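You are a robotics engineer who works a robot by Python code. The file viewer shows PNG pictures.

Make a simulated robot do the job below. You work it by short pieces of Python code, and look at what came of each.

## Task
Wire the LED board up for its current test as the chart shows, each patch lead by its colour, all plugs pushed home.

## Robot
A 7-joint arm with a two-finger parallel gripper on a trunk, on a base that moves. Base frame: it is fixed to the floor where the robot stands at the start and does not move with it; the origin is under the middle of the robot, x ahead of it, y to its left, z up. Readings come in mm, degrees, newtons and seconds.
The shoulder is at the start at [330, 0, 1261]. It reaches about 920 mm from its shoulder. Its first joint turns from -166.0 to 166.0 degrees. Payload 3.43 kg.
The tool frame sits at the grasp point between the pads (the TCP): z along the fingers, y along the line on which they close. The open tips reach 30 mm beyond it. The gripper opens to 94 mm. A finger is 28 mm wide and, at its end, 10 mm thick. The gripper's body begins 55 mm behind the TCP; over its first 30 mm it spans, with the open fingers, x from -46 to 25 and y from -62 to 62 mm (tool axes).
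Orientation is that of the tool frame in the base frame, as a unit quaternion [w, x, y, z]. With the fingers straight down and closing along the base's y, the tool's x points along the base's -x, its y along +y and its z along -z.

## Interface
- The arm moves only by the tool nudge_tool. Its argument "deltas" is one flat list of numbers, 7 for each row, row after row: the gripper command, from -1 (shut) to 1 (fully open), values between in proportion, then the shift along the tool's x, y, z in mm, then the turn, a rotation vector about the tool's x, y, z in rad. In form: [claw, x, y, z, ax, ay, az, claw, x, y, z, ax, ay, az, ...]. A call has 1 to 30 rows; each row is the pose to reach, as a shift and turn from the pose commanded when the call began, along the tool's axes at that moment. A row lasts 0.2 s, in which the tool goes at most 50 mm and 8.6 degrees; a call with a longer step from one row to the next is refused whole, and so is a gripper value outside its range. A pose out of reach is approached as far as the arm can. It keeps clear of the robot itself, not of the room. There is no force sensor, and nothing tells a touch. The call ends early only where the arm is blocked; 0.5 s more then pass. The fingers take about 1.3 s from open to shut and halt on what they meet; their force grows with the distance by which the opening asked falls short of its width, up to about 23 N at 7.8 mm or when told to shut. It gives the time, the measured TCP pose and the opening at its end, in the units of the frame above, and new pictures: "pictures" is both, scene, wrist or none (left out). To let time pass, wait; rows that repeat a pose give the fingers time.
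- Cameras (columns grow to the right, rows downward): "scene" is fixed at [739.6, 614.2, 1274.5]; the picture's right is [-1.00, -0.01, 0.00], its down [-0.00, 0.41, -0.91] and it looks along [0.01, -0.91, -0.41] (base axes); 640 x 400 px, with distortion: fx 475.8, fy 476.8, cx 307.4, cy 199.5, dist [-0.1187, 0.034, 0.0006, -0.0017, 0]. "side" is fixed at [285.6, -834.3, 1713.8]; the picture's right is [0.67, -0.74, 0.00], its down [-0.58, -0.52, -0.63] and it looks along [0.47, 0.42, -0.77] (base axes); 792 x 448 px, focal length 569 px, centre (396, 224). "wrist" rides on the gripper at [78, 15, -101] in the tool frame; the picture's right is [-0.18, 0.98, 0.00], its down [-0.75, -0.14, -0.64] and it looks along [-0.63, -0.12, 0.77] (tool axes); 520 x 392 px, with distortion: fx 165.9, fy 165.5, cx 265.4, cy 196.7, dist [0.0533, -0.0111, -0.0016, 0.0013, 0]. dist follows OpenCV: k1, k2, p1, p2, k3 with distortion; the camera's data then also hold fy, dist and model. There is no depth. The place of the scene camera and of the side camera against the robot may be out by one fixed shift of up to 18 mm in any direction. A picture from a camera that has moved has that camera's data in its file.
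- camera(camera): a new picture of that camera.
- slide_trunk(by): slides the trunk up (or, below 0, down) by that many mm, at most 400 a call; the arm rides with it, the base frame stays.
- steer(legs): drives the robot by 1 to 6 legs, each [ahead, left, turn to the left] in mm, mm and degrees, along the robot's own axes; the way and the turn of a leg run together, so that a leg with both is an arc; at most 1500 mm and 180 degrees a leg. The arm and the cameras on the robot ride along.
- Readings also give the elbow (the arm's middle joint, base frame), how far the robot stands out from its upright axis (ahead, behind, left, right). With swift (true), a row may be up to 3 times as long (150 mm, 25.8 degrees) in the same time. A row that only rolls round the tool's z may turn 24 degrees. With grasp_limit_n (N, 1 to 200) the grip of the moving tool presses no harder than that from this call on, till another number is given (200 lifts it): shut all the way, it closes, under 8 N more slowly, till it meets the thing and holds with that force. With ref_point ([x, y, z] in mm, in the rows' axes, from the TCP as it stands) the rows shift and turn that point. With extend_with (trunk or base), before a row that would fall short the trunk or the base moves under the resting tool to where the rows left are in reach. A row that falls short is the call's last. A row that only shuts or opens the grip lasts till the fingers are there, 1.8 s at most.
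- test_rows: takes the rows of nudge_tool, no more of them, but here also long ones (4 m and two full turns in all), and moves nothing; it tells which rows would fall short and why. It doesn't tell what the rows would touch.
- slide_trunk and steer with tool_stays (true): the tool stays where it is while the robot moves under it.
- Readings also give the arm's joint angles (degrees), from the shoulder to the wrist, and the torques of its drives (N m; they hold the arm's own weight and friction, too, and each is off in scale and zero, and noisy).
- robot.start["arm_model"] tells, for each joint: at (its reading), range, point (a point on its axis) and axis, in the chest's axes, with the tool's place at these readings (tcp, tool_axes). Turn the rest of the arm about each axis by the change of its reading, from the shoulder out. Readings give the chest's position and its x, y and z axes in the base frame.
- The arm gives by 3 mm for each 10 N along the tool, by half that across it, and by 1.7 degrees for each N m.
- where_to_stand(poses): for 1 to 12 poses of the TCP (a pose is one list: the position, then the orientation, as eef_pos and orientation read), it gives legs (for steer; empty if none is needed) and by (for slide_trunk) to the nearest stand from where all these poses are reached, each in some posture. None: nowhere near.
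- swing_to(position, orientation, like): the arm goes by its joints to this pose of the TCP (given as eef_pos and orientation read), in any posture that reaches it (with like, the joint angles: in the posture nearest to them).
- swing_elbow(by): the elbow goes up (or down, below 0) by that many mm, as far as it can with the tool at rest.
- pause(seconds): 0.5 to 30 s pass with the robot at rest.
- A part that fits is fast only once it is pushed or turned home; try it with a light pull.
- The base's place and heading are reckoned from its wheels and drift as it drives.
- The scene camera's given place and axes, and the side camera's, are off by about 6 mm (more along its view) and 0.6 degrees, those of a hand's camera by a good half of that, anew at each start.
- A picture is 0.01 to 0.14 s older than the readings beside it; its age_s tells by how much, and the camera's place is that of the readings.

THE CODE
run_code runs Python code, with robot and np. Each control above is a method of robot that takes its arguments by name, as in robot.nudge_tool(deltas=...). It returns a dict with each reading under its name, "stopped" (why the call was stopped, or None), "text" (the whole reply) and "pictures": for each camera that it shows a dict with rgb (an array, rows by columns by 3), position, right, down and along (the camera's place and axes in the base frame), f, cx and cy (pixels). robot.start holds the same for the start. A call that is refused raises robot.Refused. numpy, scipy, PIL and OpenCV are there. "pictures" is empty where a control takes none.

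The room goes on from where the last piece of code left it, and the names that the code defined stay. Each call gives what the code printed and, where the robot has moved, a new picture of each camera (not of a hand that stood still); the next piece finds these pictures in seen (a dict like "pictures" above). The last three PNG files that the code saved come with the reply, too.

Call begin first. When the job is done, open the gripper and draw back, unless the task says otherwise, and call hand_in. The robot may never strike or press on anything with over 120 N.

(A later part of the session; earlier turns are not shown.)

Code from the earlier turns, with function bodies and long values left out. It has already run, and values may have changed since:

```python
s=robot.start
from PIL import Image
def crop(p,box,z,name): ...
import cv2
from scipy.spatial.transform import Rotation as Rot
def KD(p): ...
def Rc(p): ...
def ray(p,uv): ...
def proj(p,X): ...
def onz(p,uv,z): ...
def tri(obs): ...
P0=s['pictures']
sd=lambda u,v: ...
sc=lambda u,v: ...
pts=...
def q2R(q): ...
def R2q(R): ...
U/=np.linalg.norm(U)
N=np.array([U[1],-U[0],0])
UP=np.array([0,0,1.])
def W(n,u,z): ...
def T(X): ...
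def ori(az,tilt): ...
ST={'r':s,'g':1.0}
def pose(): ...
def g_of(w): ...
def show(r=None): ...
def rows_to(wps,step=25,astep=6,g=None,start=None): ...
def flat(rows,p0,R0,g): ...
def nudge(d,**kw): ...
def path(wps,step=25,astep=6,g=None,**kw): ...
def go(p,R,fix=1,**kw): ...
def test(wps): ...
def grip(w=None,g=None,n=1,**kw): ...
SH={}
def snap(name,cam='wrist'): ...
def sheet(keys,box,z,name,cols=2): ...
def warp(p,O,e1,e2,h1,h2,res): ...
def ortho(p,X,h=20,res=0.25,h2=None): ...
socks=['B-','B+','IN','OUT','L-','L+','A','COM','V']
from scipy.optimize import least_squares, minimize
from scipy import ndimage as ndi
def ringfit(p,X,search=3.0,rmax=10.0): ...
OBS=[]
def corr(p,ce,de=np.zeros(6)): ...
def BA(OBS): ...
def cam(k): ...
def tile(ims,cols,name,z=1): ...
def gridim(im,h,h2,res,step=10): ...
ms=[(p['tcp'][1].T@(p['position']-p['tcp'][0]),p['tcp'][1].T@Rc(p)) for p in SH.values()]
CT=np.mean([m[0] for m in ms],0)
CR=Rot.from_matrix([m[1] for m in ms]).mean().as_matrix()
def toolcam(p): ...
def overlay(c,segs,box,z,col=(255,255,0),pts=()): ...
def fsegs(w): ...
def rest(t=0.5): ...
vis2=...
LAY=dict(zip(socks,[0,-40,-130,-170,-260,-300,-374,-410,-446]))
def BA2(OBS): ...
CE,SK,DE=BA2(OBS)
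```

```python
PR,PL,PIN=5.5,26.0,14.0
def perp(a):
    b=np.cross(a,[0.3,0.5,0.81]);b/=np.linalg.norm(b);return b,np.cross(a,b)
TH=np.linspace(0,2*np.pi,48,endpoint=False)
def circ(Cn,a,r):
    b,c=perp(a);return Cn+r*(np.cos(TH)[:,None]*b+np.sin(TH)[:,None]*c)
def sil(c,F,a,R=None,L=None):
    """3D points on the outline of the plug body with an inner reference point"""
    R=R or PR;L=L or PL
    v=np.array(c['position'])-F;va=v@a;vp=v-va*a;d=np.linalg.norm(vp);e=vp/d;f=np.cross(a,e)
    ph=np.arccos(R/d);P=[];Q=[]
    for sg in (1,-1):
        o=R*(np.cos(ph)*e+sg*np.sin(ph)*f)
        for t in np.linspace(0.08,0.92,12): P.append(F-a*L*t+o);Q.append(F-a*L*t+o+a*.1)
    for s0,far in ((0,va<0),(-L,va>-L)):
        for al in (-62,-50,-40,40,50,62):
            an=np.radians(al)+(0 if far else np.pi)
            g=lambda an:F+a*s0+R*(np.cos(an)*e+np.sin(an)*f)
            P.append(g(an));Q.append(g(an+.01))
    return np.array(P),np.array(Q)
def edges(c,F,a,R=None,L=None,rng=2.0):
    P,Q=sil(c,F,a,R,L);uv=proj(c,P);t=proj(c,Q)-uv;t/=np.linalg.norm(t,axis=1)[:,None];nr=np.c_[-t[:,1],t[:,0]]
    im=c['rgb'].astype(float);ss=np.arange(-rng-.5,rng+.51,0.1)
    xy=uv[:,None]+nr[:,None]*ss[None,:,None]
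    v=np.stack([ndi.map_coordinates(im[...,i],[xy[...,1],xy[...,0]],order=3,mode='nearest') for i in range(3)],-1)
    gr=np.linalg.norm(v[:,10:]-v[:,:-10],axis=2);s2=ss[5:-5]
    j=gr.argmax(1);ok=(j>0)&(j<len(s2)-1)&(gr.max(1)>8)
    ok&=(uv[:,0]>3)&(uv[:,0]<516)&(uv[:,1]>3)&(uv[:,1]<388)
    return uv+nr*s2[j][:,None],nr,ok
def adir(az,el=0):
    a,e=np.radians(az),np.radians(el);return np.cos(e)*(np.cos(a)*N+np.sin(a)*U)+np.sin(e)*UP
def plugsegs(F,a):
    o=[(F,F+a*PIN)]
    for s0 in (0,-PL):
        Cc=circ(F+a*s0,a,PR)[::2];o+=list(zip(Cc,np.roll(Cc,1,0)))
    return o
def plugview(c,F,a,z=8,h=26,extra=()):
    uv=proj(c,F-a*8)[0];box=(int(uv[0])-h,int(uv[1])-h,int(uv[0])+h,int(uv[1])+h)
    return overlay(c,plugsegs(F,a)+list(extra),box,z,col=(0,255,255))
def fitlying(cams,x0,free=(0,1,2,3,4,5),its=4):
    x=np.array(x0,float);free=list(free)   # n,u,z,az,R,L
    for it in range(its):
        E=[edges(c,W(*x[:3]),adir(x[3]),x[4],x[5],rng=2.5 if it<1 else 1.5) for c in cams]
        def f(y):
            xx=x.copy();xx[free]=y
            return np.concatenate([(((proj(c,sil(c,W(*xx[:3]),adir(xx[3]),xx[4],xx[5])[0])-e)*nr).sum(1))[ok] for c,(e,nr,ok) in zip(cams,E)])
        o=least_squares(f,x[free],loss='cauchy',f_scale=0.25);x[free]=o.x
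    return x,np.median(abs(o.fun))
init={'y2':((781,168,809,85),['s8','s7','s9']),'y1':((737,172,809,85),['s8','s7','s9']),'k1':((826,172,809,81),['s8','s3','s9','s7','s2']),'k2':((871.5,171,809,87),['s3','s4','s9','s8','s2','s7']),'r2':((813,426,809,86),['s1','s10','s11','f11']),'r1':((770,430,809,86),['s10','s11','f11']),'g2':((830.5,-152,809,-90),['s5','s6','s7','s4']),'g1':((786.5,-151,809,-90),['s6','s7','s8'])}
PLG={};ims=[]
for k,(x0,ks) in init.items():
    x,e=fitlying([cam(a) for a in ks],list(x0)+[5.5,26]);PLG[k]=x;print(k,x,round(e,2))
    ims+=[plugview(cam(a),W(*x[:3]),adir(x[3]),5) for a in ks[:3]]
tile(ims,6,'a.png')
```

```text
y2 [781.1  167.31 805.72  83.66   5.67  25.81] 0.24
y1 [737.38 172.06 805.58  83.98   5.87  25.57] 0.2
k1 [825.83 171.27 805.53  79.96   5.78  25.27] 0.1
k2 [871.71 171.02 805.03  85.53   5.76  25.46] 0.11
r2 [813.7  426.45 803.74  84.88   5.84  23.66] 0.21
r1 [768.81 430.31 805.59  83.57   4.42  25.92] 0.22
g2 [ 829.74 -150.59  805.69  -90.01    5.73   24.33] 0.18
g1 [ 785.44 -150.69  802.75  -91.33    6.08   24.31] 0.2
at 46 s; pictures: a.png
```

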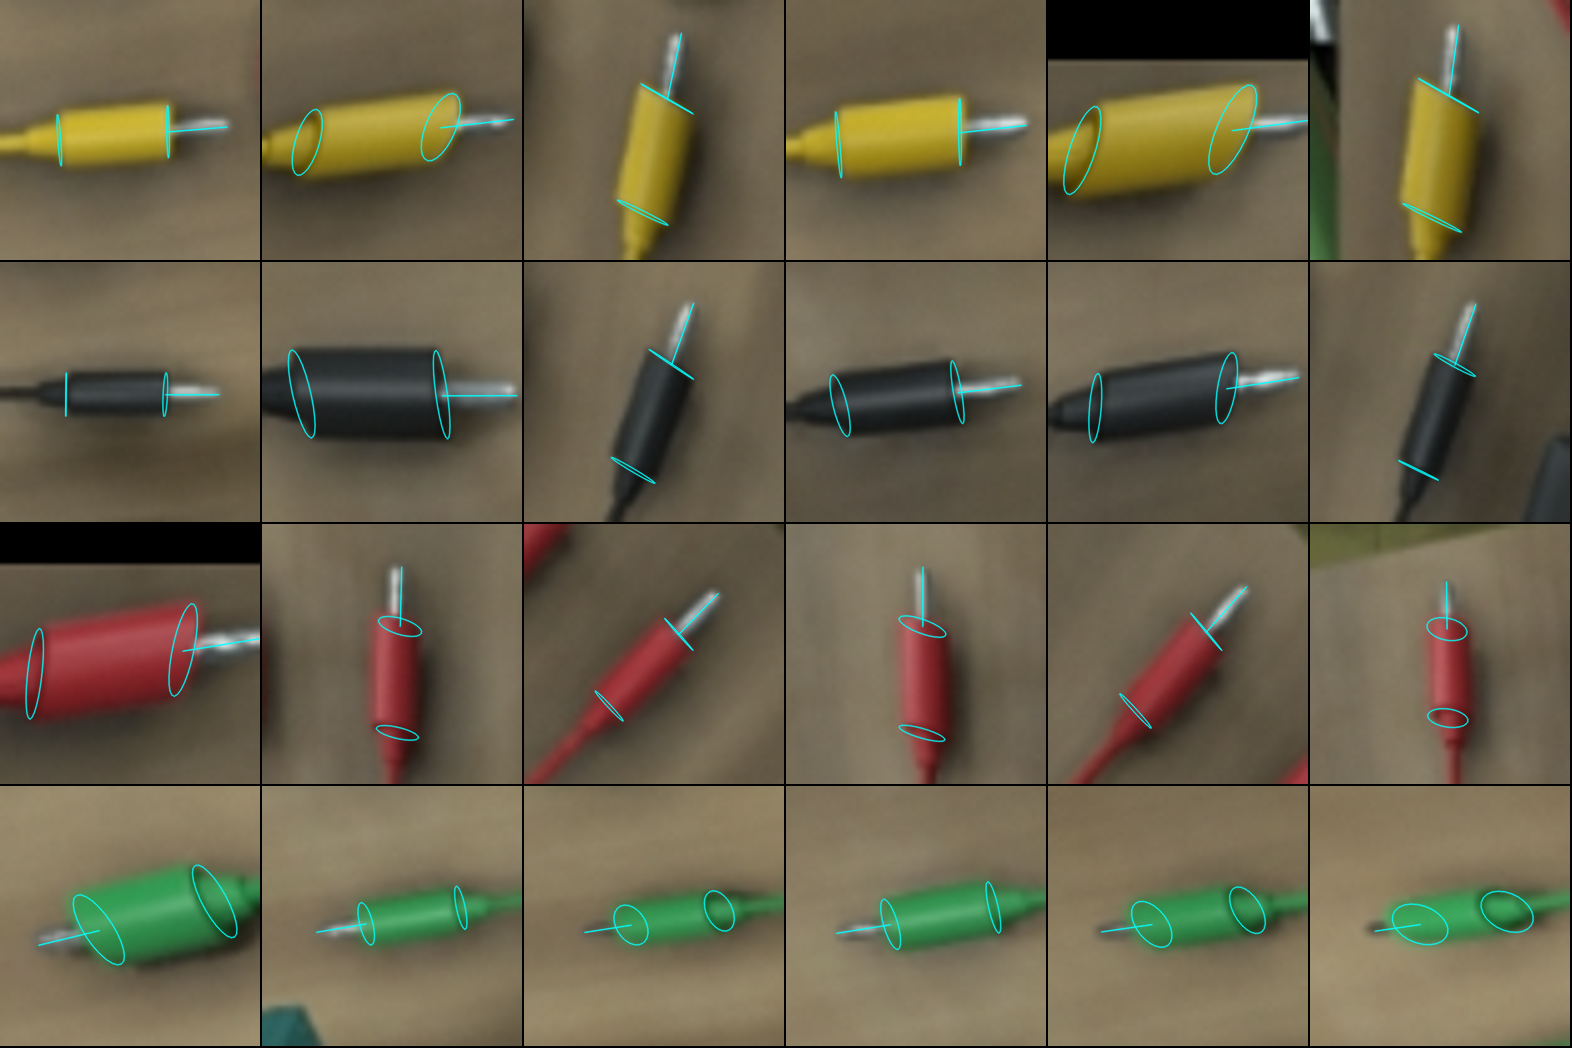

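```python
PR,PL=5.7,25.7
ZA=805.5
for v in [(344,45.5),(344,14.5),(361,45.5)]:
    o,d=ray(P0['scene'],v); 
    for yy in (38.7,58.7):
        X=o+d*(yy+8-o[1])/d[1]; print(v,yy,X-np.array([653.7,38.7,1155]))
for v in [(372.5,129),(395.5,129)]:
    o,d=ray(P0['scene'],v); X=o+d*(38.7+57+8-o[1])/d[1]; print('tip',X-np.array([653.7,38.7,1155]))
ms=[(p['tcp'][1].T@(p['position']-p['tcp'][0]),p['tcp'][1].T@Rc(p)) for k,p in SH.items() if k[0] in 'fi']
print(np.array([m[0] for m in ms]))
CT=np.mean([m[0] for m in ms],0);CR=Rot.from_matrix([m[1] for m in ms]).mean().as_matrix();print(CT)
def ftool(th=45,sc=21.0,d=4.7):
    t=np.radians(th);a=np.array([np.sin(t),0,np.cos(t)]);up=np.array([np.cos(t),0,-np.sin(t)])
    return np.array([-14,0,30.])+d*up+sc*a,a
def pickpose(n,u,az,th=45,sc=21.0,d=4.7):
    R=ori(az+180,-(90-th));F,a=ftool(th,sc,d)
    return W(n,u,ZA)-R@F,R
x=PLG['k2'];pp,Rp=pickpose(x[0],x[1],x[3]);print(T(pp))
grip(20)
path([(W(880,90,960),ori(-20,10)),(pp+90*UP,Rp)]);show()
go(pp+28*UP,Rp,fix=0,step=15);rest();show();snap('h')
```

```text
(344, 45.5) 38.7 [48.42  8.   56.55]
(344, 45.5) 58.7 [49.74 28.   58.77]
(344, 14.5) 38.7 [49.26  8.   90.96]
(344, 14.5) 58.7 [50.55 28.   91.96]
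(361, 45.5) 38.7 [28.74  8.   56.73]
(361, 45.5) 58.7 [30.75 28.   58.94]
tip [ 18.1   65.   -26.82]
tip [ -7.56  65.   -26.59]
[[  78.47   15.55 -100.14]
 [  78.23   15.73 -100.1 ]
 [  78.23   15.73 -100.1 ]
 [  78.11   15.52 -100.25]
 [  78.19   14.92 -100.71]
 [  78.04   13.6  -100.88]
 [  78.31   15.62 -101.85]]
[  78.22   15.24 -100.57]
[869.19 138.81 831.91]
t 52.0 tcp(n,u,z) [868.32 138.99 920.8 ] zt [ 0.05  0.7  -0.71] w 19.7 q [75.0, 90.8, -102.5, 91.1, 131.6, -51.0, 114.8] elb [461.2, -348.2, 1179.7] stopped None
t 54.2 tcp(n,u,z) [870.08 139.2  860.4 ] zt [ 0.06  0.71 -0.71] w 19.7 q [73.5, 86.2, -105.5, 87.6, 130.0, -48.9, 110.9] elb [470.6, -342.6, 1139.1] stopped None
at 54 s; pictures: scene, wrist, side
```

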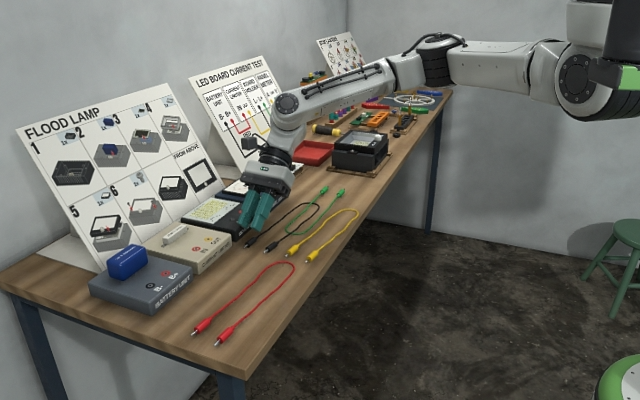

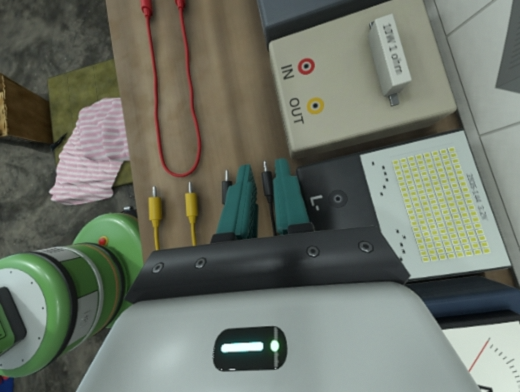

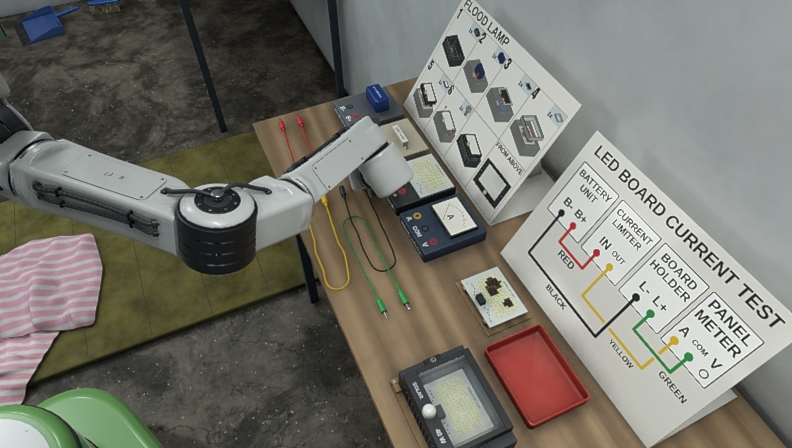

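```python
TC=toolcam(SH['h']);TCp,TCR=np.array(TC['position']),Rc(TC)
def locate(name,ss,verbose=True,search=2):
    p=SH[name];c=corr(p,CE);ob=[]
    for sn in ss:
        uv,q,Y=ringfit(c,SK[sn],search=search)
        if q<0.3: ob.append((sn,uv))
        elif verbose: print('skip',sn,round(q,2))
    def f(d):
        cc=corr(p,CE,d)
        return np.concatenate([(proj(cc,SK[a])[0]-uv)/0.06 for a,uv in ob]+[d[:3]/0.6,d[3:]/np.radians(.07)])
    o=least_squares(f,np.zeros(6),x_scale=[1,1,1,.002,.002,.002],loss='soft_l1');DE[name]=o.x
    c=cam(name);Rt=Rc(c)@TCR.T;pt=c['position']-Rt@TCp
    if verbose: print('locate',len(ob),'d',T(o.x[:3]),np.degrees(o.x[3:]),'res',(o.fun[:2*len(ob)]*.06),'tcp',T(pt),'read',T(p['tcp'][0]))
    return pt,Rt
def shift(d,dR=None,step=8,Rt=None,about=None,**kw):
    """pure relative move of the commanded pose; d in base axes"""
    p0,R0=pose();R0=R0 if Rt is None else Rt
    R1=R0 if dR is None else dR@R0
    if about is not None: d=d+R0@about-R1@about
    rows=rows_to([(p0+d,R1)],step,4,start=(p0,R0))
    return nudge(flat(rows,p0,R0,ST['g']),**kw)
pt,Rt=locate('h',['IN','OUT','L-'])
x=PLG['k2'];print('err',T(pp-pt),np.degrees(T(Rot.from_matrix(Rp@Rt.T).as_rotvec())))
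tile([plugview(cam('h'),W(x[0],x[1],ZA),adir(x[3]),12,35)],1,'a.png')
```

```text
locate 3 d [ 0.51 -0.71 -0.79] [-0.03  0.    0.05] res [ 0.01 -0.02 -0.03  0.07  0.03 -0.02] tcp [869.61 139.11 860.26] read [870.08 139.2  860.4 ]
err [ -0.42  -0.3  -28.34] [-0.09  0.24 -0.09]
at 54 s; pictures: a.png
```

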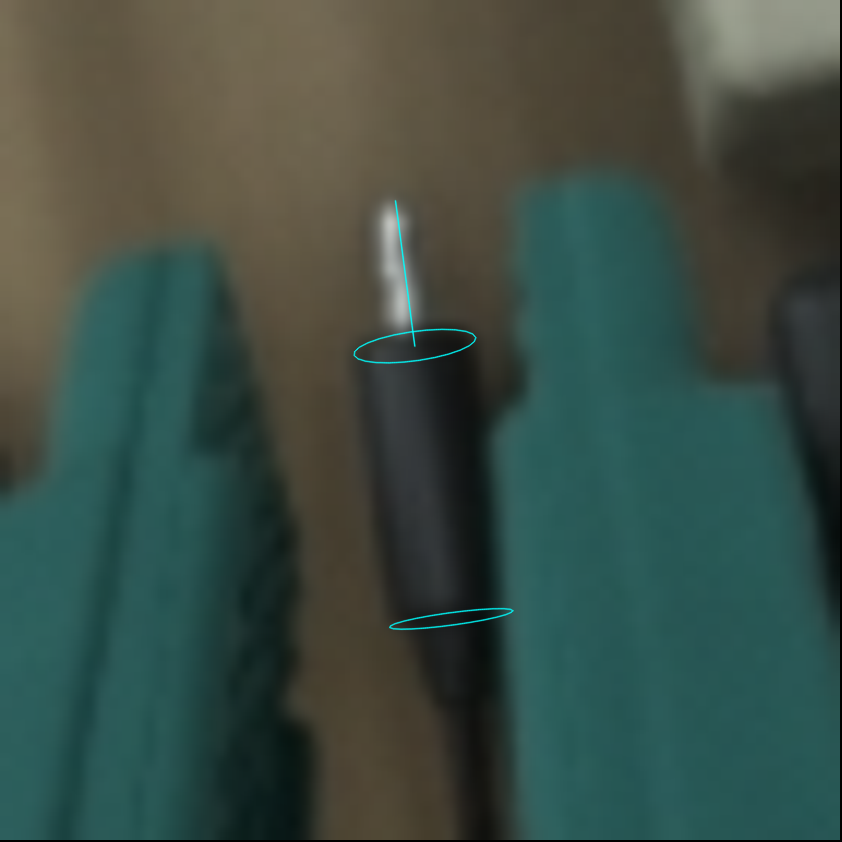

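```python
shift(pp+6*UP-pt,Rp@Rt.T,Rt=Rt);rest();snap('h');pt,Rt=locate('h',['IN','OUT','L-']);print('err',T(pp-pt),ST['r']['joint torques'])
shift(pp-pt,Rt=Rt,step=3);rest();snap('h2');pt,Rt=locate('h2',['IN','OUT','L-']);print('err',T(pp-pt),np.degrees(T(Rot.from_matrix(Rp@Rt.T).as_rotvec())),ST['r']['joint torques'])
tile([plugview(cam(k),W(x[0],x[1],ZA),adir(x[3]),10,35) for k in ('h','h2')],2,'a.png')
crop(snap('sc','scene'),(200,150,320,270),7,'b.png')
```

```text
locate 3 d [ 0.34 -0.42  1.41] [-0.   -0.02  0.01] res [ 0.01 -0.01 -0.02  0.01  0.01  0.  ] tcp [869.03 139.51 837.53] read [869.21 138.94 838.3 ]
err [ 0.16 -0.7  -5.62] [-0.4, 22.14, 11.84, 1.04, -0.06, 0.24, 0.16]
locate 3 d [-0.07  0.31  0.37] [ 0.02 -0.01  0.05] res [-0.01 -0.02 -0.    0.02  0.01 -0.01] tcp [869.24 138.31 832.58] read [869.99 137.64 833.1 ]
err [-0.04  0.5  -0.67] [ 0.04 -0.22 -0.05] [-0.53, 21.76, 11.47, 1.19, -0.07, 0.23, 0.14]
at 57 s; pictures: scene, wrist, side, a.png, b.png
```

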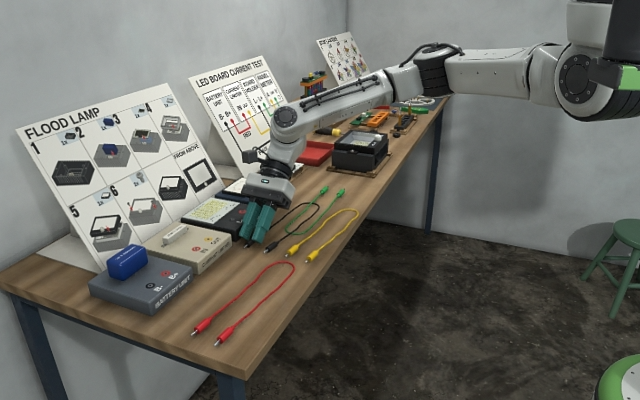

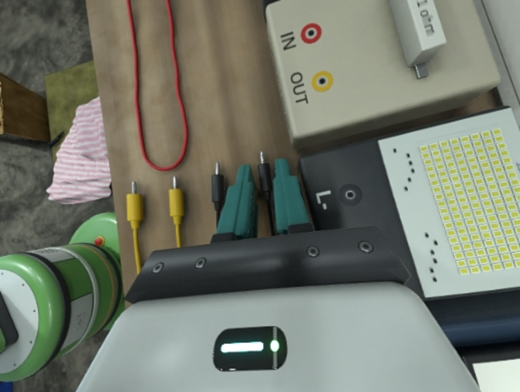

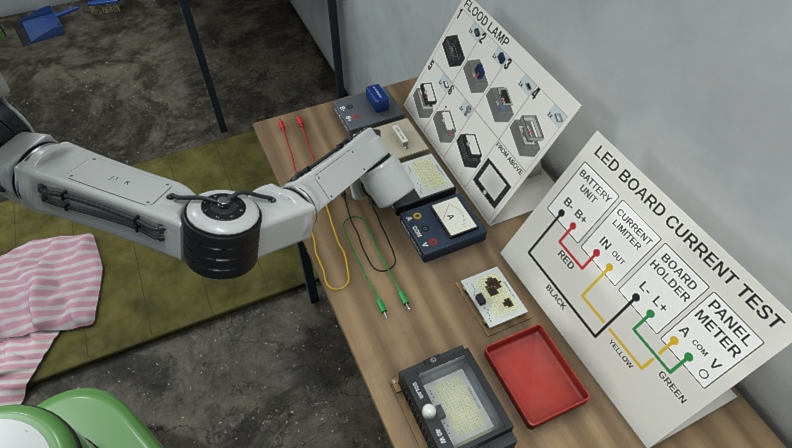

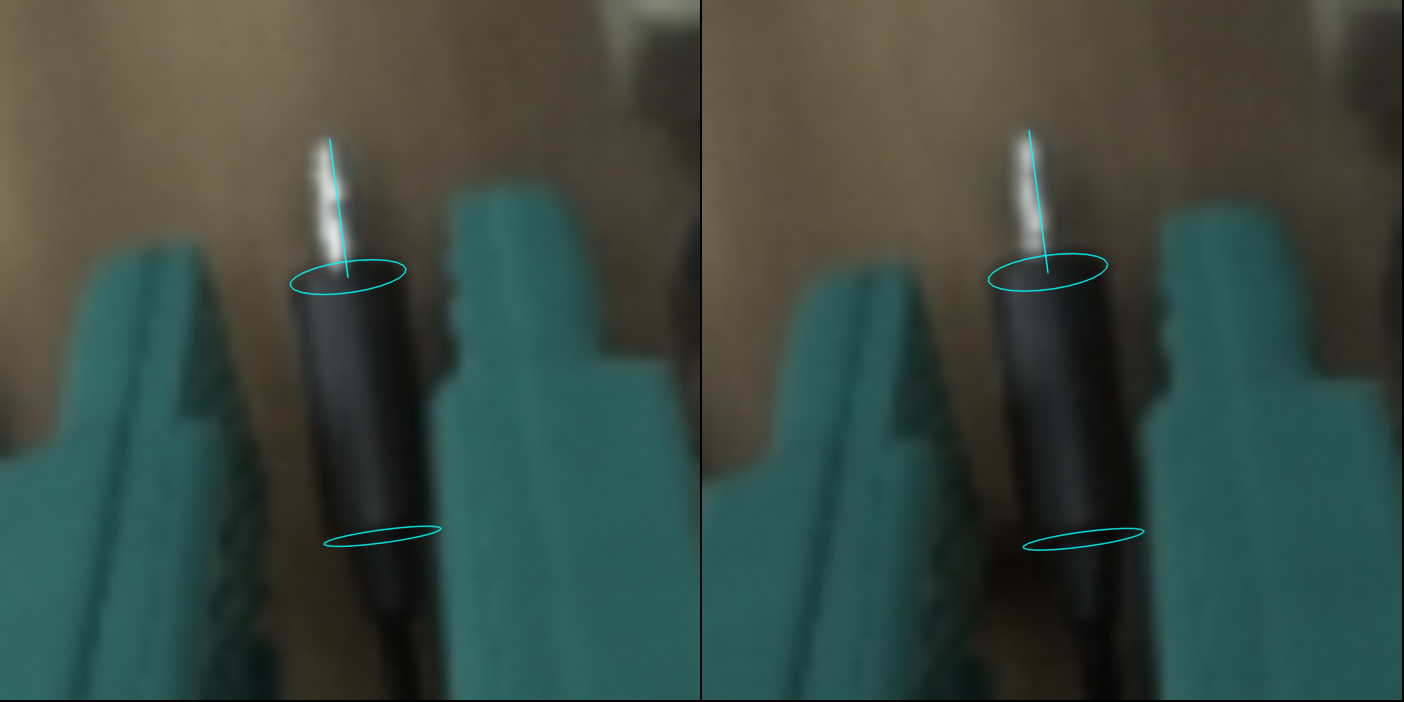

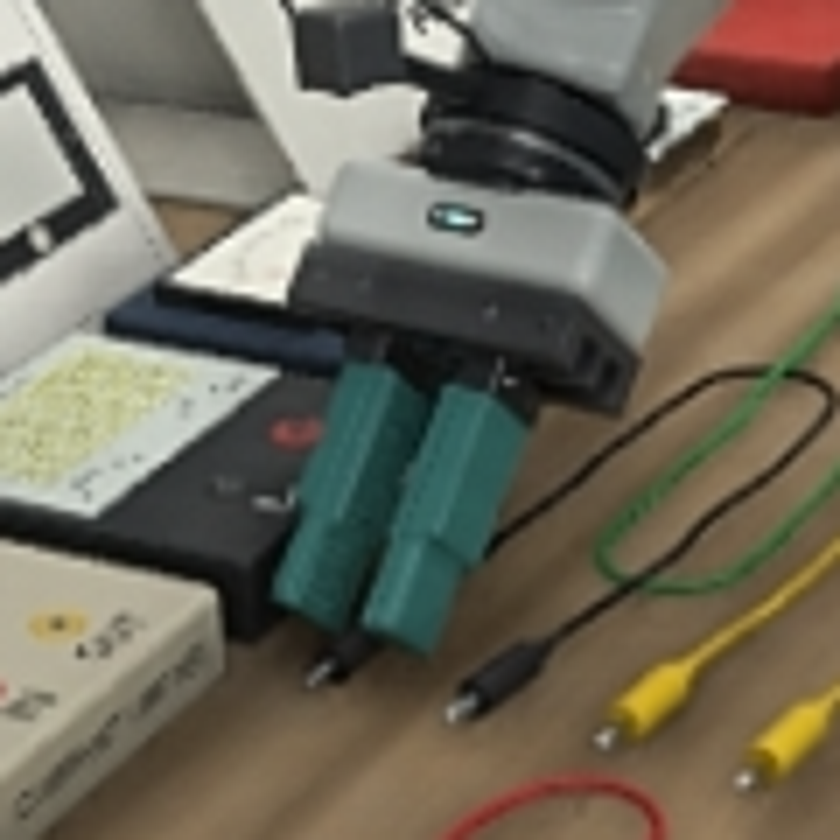

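```python
tq0=np.array(ST['r']['joint torques'])
for i in range(4):
    shift(-0.8*UP,Rt=Rt);rest();snap('h2');pt,Rt=locate('h2',['IN','OUT','L-'],False)
    tq=np.array(ST['r']['joint torques']);print(i,T(pt),tq-tq0)
    if abs(tq-tq0)[1]>1.5:break
```

```text
0 [869.37 138.32 831.31] [ 0.62  0.52 -0.04  0.06  0.06 -0.03  0.05]
1 [869.56 138.32 830.92] [ 0.22 -0.12 -0.08  0.17  0.01 -0.07  0.01]
2 [869.42 138.22 830.61] [ 0.58 -1.6  -1.47  0.13 -0.24 -0.42  0.05]
at 60 s; pictures: scene, wrist, side
```

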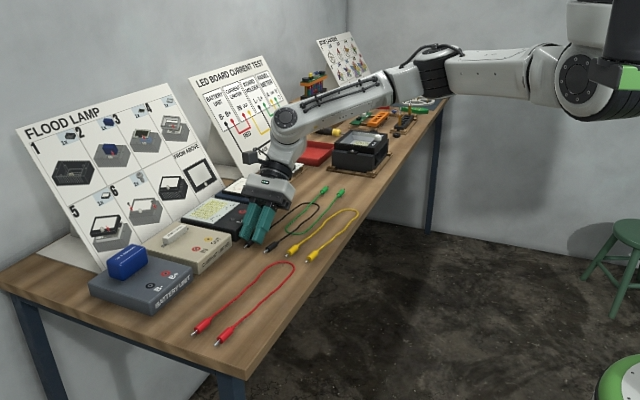

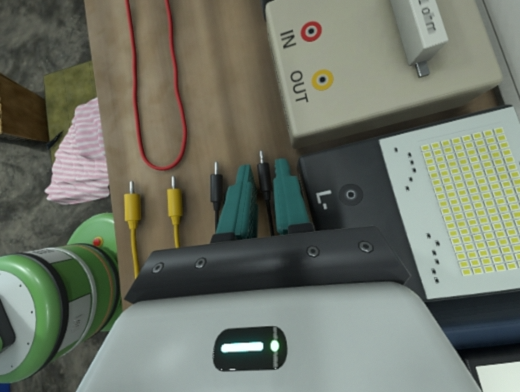

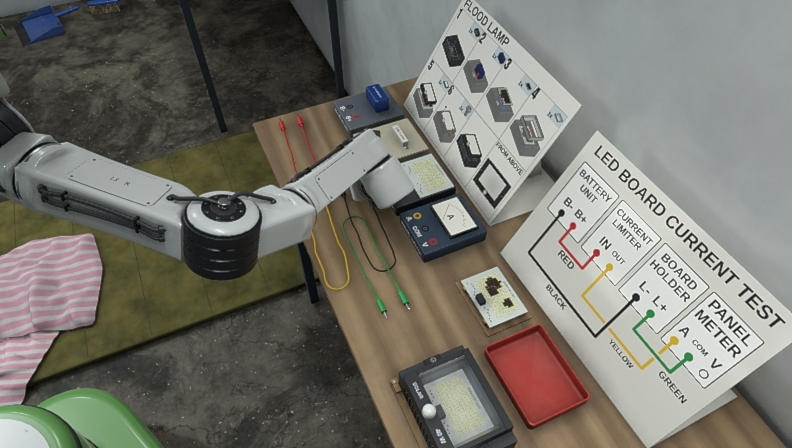

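```python
AM=s['arm_model']
def jac(r,X=None):
    q=np.radians(np.array(r['joint angles'])-np.array(AM['at']));Rr=np.eye(3);tt=np.zeros(3);ax=[];po=[]
    for i in range(7):
        a0=np.array(AM['axis'][i]);p0=np.array(AM['point'][i])
        ax.append(Rr@a0);po.append(Rr@p0+tt)
        Ri=Rot.from_rotvec(a0/np.linalg.norm(a0)*q[i]).as_matrix()
        tt=Rr@(p0-Ri@p0)+tt;Rr=Rr@Ri
    tcp=Rr@np.array(AM['tcp'])+tt;Rtool=Rr@np.array(AM['tool_axes']).T
    P=tcp+Rtool@(np.array([0,0,40.]) if X is None else X)
    return np.array([np.cross(a,P-p)/1000 for a,p in zip(ax,po)]),tcp+np.array(r['chest position'])
def force(tq0,r=None):
    r=r or ST['r'];J,_=jac(r);w=1/np.array([.35,.35,.2,.12,.05,.05,.05])
    d=np.array(r['joint torques'])-tq0
    return T(-np.linalg.lstsq(J*w[:,None],d*w,rcond=None)[0])   # force on the tool (n,u,z)
print(force(tq0),jac(ST['r'])[1],ST['r']['eef_pos'])
shift(1.5*UP,Rt=Rt);rest();snap('h2');pt,Rt=locate('h2',['IN','OUT','L-']);print(force(tq0))
grip(g=-1);rest();snap('g');pt,Rt=locate('g',['IN','OUT','L-']);print(force(tq0),ST['r']['width'])
xg,e=fitlying([cam('g')],[x[0],x[1],ZA,x[3],PR,PL],free=(0,1,3));print(xg,e)
shift(15*UP,Rt=Rt,step=5);rest();snap('g2');show()
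Ft,at=Rt.T@(W(*xg[:3])-pt),Rt.T@adir(xg[3]);print(Ft,at,ftool())
tile([plugview(toolcam(SH[k]),Ft,at,10,35) for k in ('g','g2')],2,'a.png')
crop(snap('sc','scene'),(200,150,320,270),7,'b.png')
```

```text
[1.02 0.35 2.93] [ 853.81 -219.61  831.91] [852.6, -218.5, 832.2]
locate 3 d [ 0.88 -0.01  0.62] [ 0.01 -0.03 -0.01] res [-0.01 -0.01  0.01  0.02  0.   -0.  ] tcp [868.95 137.74 830.74] read [869.52 136.46 831.9 ]
[ 0.09  0.31 -0.66]
locate 3 d [0.81 0.01 0.66] [ 0.01 -0.03 -0.01] res [ 0.01 -0.01 -0.01  0.01  0.   -0.  ] tcp [869.28 137.66 831.18] read [869.92 136.3  832.3 ]
[0.05 0.04 1.17] 10.3
[871.82 172.02 805.5   77.51   5.7   25.7 ] 0.1769956832097211
t 64.3 tcp(n,u,z) [869.36 137.58 846.8 ] zt [ 0.05  0.7  -0.71] w 10.3 q [73.3, 84.5, -105.6, 86.5, 128.7, -49.5, 110.7] elb [470.6, -341.1, 1127.2] stopped None
[ 6.19 -0.   42.53] [0.7  0.14 0.7 ] (array([ 4.17,  0.  , 41.53]), array([0.71, 0.  , 0.71]))
at 64 s; pictures: scene, wrist, side, a.png, b.png
```

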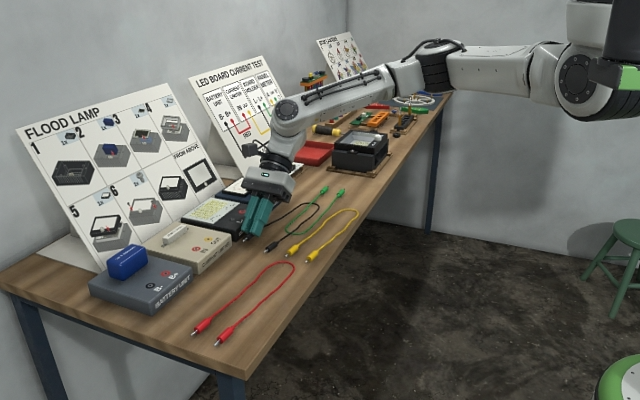

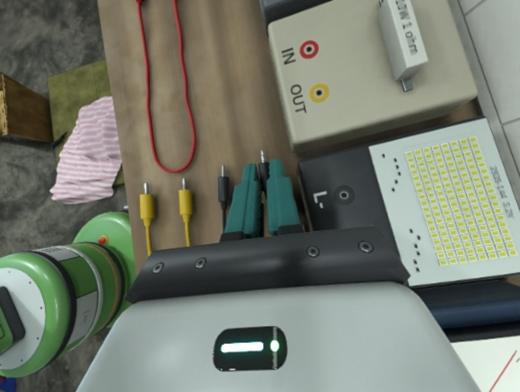

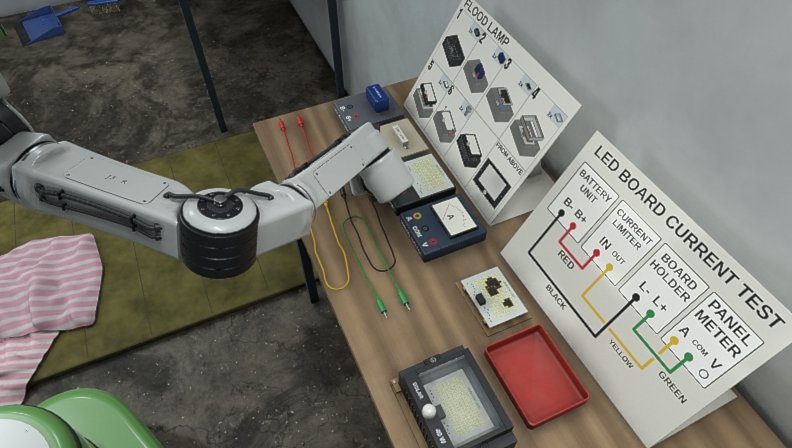

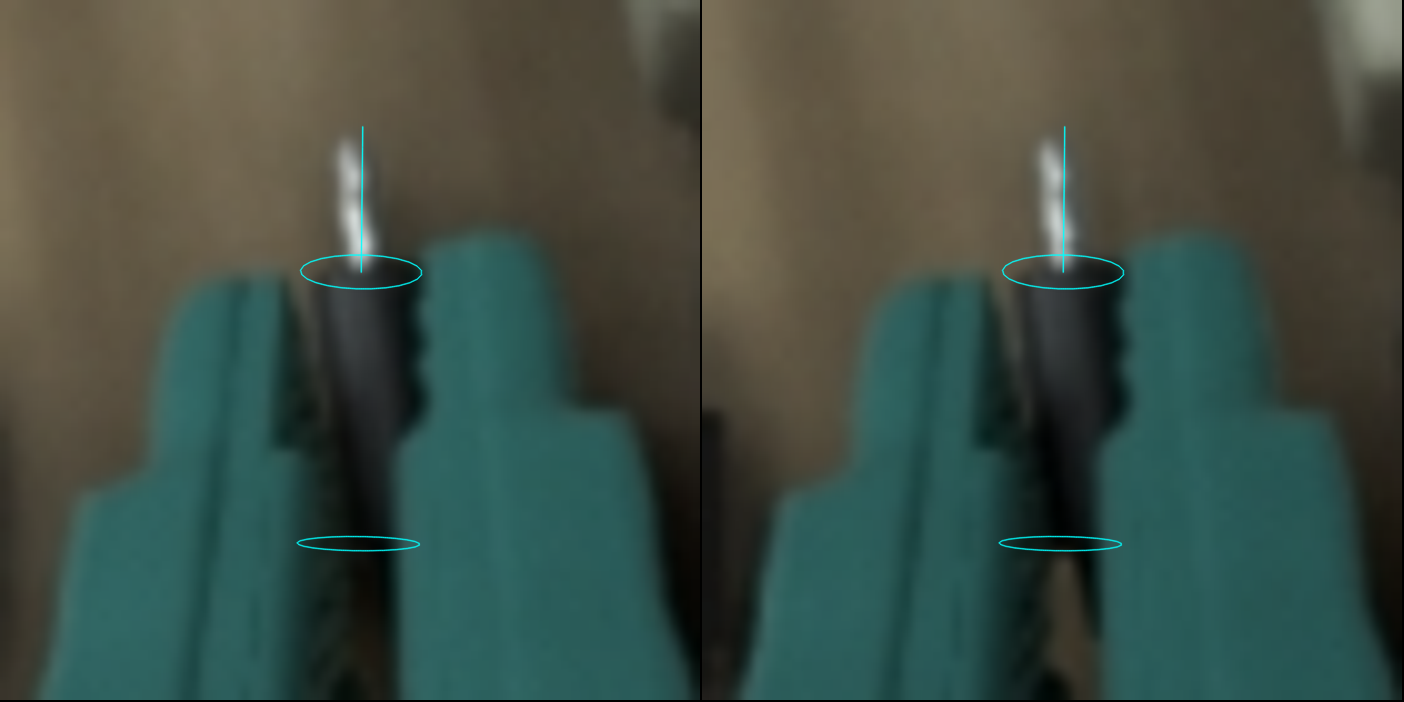

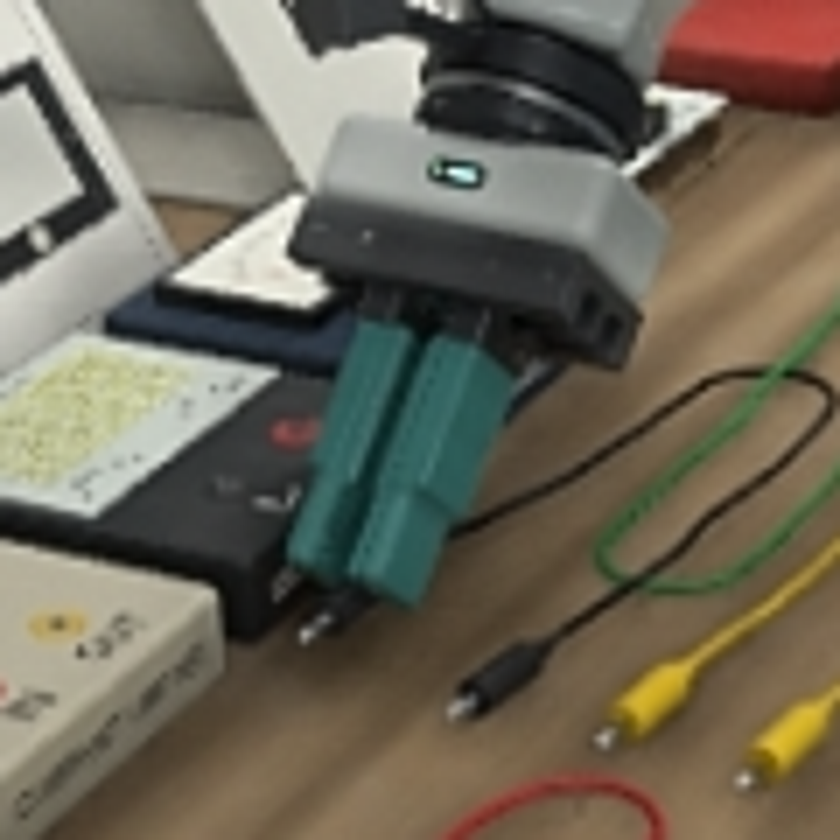

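```python
Ft=Rt.T@(W(x[0],x[1],ZA)-pt);at=Rt.T@adir(x[3]);print(Ft,at)
Ft[1]=0;at[1]=0;at/=np.linalg.norm(at)
def inspose(sn,h,az=0):
    """tool pose with the pin tip h above the socket"""
    R=ori(az,np.degrees(np.arctan2(at[0],at[2])))
    return SK[sn]+h*UP-R@(Ft+PIN*at),R
def pathF(wps,**kw):
    """waypoints (plug face point, R); the plug goes straight"""
    p0,R0=pose();rows=rows_to(wps,kw.pop('step',15),kw.pop('astep',5),start=(p0+R0@Ft,R0))
    return path([(P-R@Ft,R) for P,R in rows],step=45,astep=8,**kw)
p1,R1=inspose('L-',25)
pathF([(W(872,150,880),pose()[1]),(W(915,130,885),R1),(p1+R1@Ft,R1)]);rest();show();snap('a')
pt,Rt=locate('a',['L-','L+','A','OUT','IN'])
tile([plugview(toolcam(SH[k]),Ft,at,10,35) for k in ('g2','a')],2,'a.png')
crop(snap('sc','scene'),(180,130,360,280),6,'b.png')
```

```text
[ 5.48 -0.03 41.82] [0.71 0.   0.71]
t 72.6 tcp(n,u,z) [905.6  126.35 902.5 ] zt [ 0.71 -0.   -0.71] w 10.5 q [68.6, 100.5, -128.8, 113.6, 23.3, -48.4, 109.0] elb [493.5, -330.7, 1216.2] stopped None
locate 5 d [ 0.19 -0.85 -0.94] [ 0.01  0.02 -0.02] res [-0.03 -0.11 -0.   -0.04  0.02  0.14  0.   -0.03  0.01  0.1 ] tcp [905.47 126.35 903.12] read [905.6  126.35 902.5 ]
at 73 s; pictures: scene, wrist, side, a.png, b.png
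```

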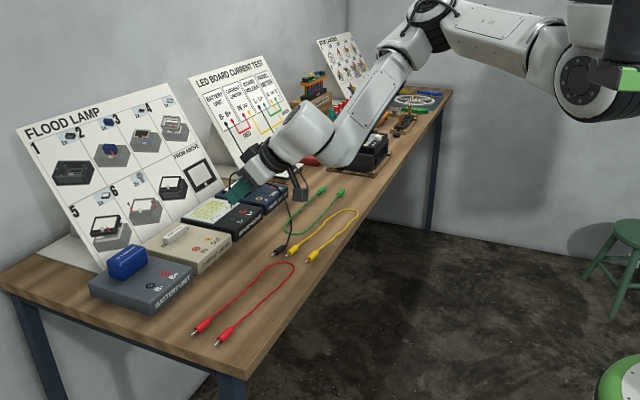

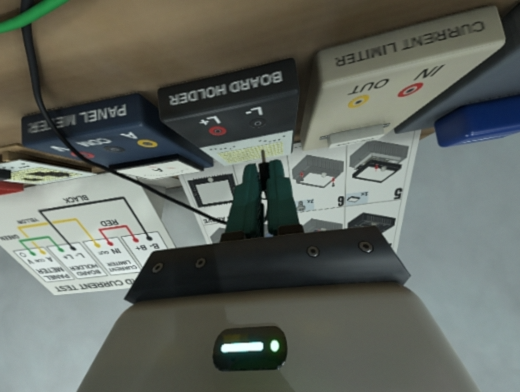

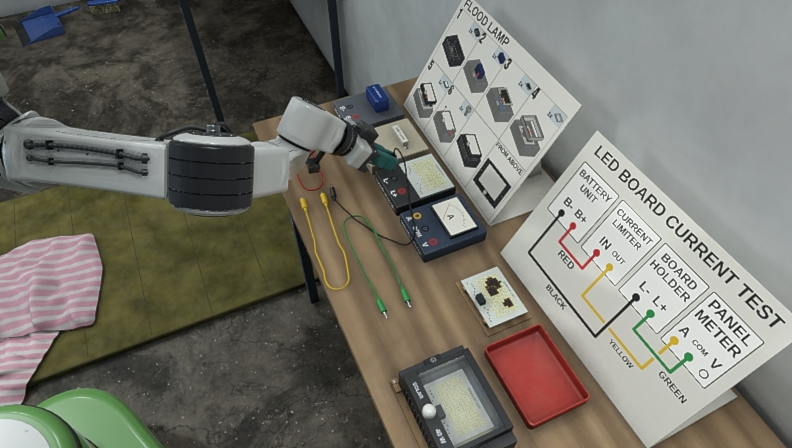

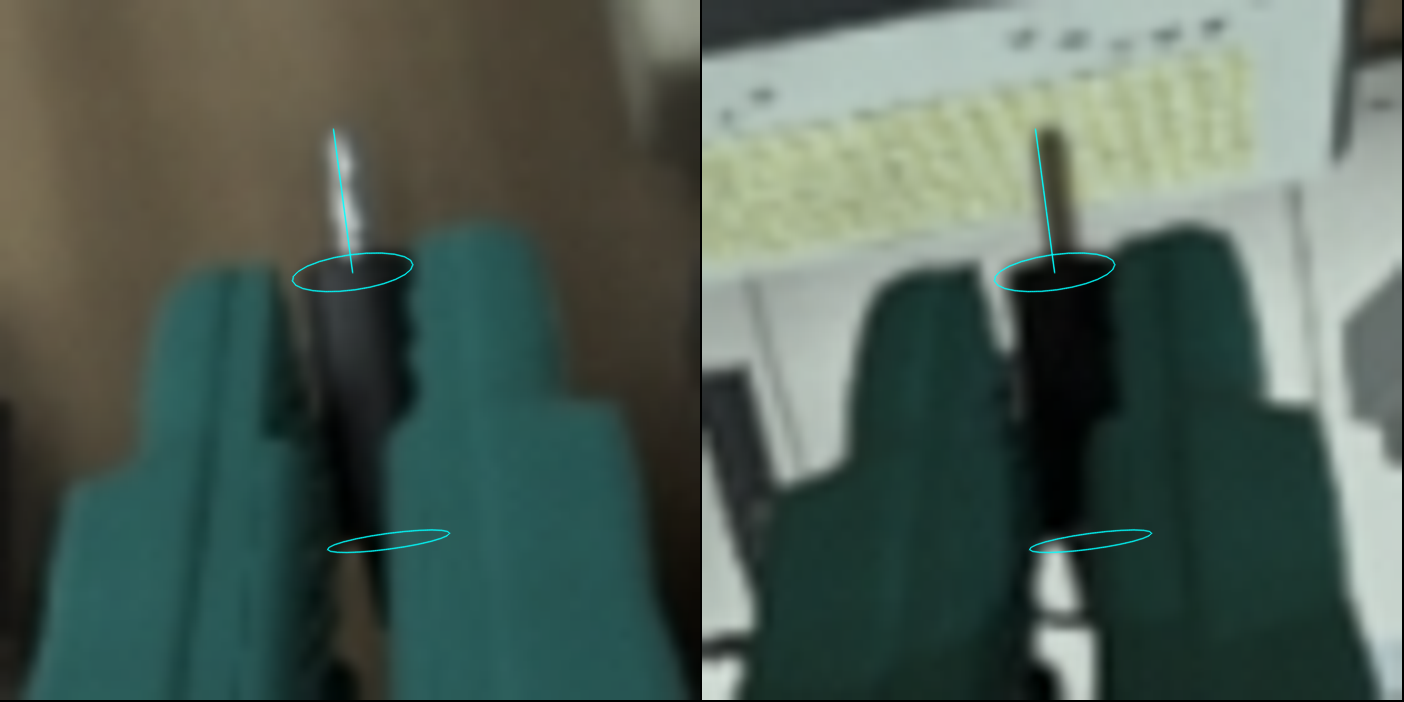

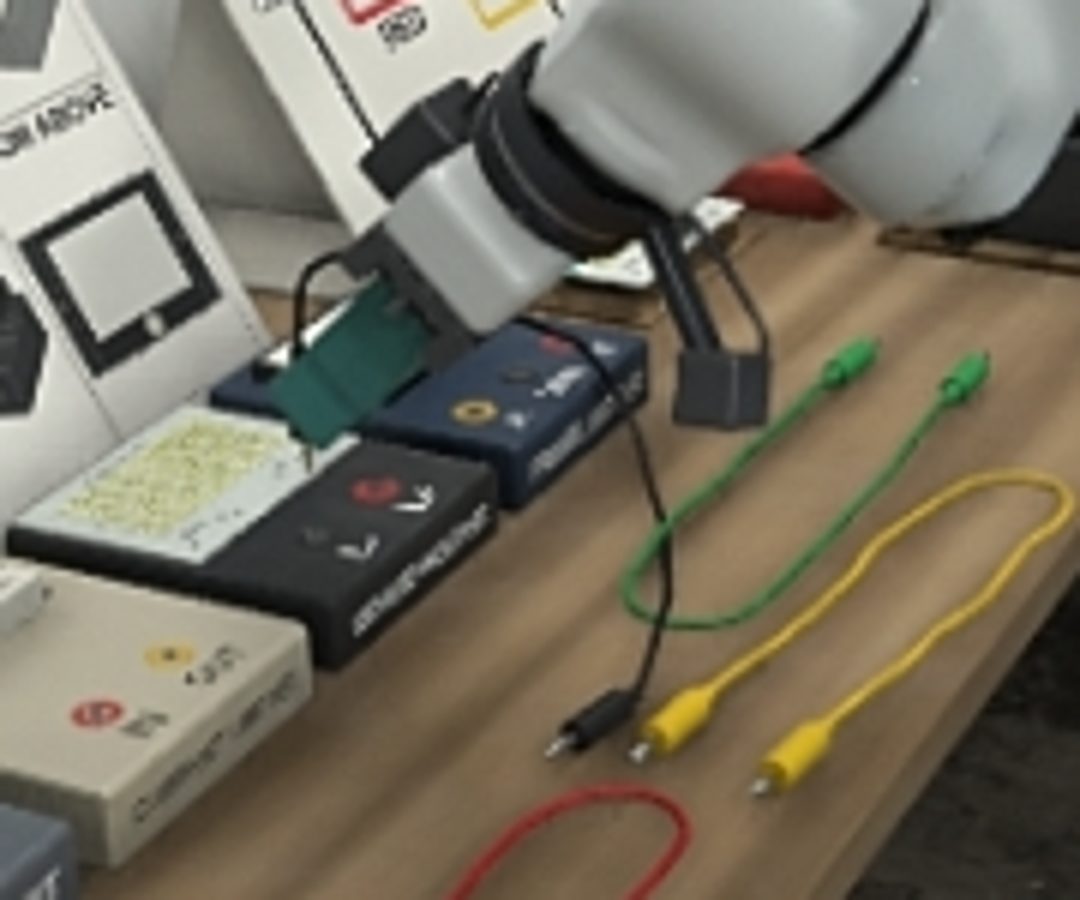

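```python
def fixcam(p0):
    ob=[]
    for sn in socks:
        uv=sc(*pts[sn][1]) if p0 is P0['scene'] else sd(*pts[sn][0]);ob.append((sn,np.array(uv)))
    d=np.zeros(6)
    for it in range(2):
        def f(d):
            c=corr(p0,np.zeros(6),d)
            return np.concatenate([(proj(c,SK[a])[0]-uv)/0.15 for a,uv in ob]+[d[:3]/10,d[3:]/np.radians(.6)])
        o=least_squares(f,d,x_scale=[1,1,1,.002,.002,.002],loss='soft_l1');d=o.x
        print(d[:3],np.degrees(d[3:]),np.abs(o.fun[:-6]*.15).max())
        if it==0: ob=[(sn,ringfit(corr(p0,np.zeros(6),d),SK[sn],search=2)[0]) for sn in socks if sn!='L-']
    return d
DS={'scene':fixcam(P0['scene']),'side':fixcam(P0['side'])}
def fcam(name,n=1):
    ps=[robot.camera(camera=name)['pictures'][name] for i in range(n)]
    p=dict(P0[name]);p['rgb']=np.mean([q['rgb'] for q in ps],0).round().astype(np.uint8)
    return corr(p,np.zeros(6),DS[name])
Ft[1]=0.9;at=np.array([0.707,0.03,0.707]);at/=np.linalg.norm(at)
def tipnow(pt,Rt): return pt+Rt@(Ft+PIN*at)
def align(pt,Rt,sn,h,rot=True,step=6):
    dR=None
    if rot:
        v=np.cross(Rt@at,-UP);dR=Rot.from_rotvec(v).as_matrix()
    shift(SK[sn]+h*UP-tipnow(pt,Rt),dR,Rt=Rt,about=Ft+PIN*at,step=step)
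def check(sn,ss,name='a',fixed=('scene','side')):
    rest();snap(name);pt,Rt=locate(name,ss)
    tp=tipnow(pt,Rt);print('tip-socket',T(tp-SK[sn]),'axis',T(Rt@at),'w',ST['r']['width'])
    ex=[(SK[sn],SK[sn]+.01)]+list(zip(circ(SK[sn],UP,8)[::2],np.roll(circ(SK[sn],UP,8)[::2],1,0)))
    ims=[];raw=[]
    for c,z,h in [(cam(name),12,24)]+[(fcam(k),18,16) for k in fixed]:
        uv=proj(c,tp-Rt@at*5)[0];box=(int(uv[0])-h,int(uv[1])-h,int(uv[0])+h,int(uv[1])+h)
        ims.append(overlay(c,plugsegs(pt+Rt@Ft,Rt@at)+ex,box,z,col=(0,255,255),pts=[SK[sn]]));raw.append(overlay(c,[],box,z))
    tile(ims+raw,len(ims),'a.png');return pt,Rt
align(pt,Rt,'L-',6);pt,Rt=check('L-',['L-','L+','A','OUT','IN'])
```

```text
[ 3.31 17.35 10.11] [ 0.42 -0.49 -0.49] 0.38376745719051547
[ 2.21 16.85 11.75] [ 0.53 -0.52 -0.41] 0.14327858254307557
[ 0.78 12.32 -3.95] [-0.15  0.34  0.21] 0.19081990136504604
[-0.04 12.2  -2.15] [-0.17  0.36  0.2 ] 0.12360751726409092
locate 5 d [-0.55  0.59  0.56] [-0.02  0.   -0.15] res [ 0.04 -0.14  0.04  0.01 -0.05  0.04 -0.09 -0.02  0.02  0.04] tcp [905.98 126.48 882.6 ] read [906.63 126.25 882.1 ]
tip-socket [ 0.54 -0.38  5.14] axis [-0. -0. -1.] w 10.5
at 74 s; pictures: scene, wrist, side, a.png
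```

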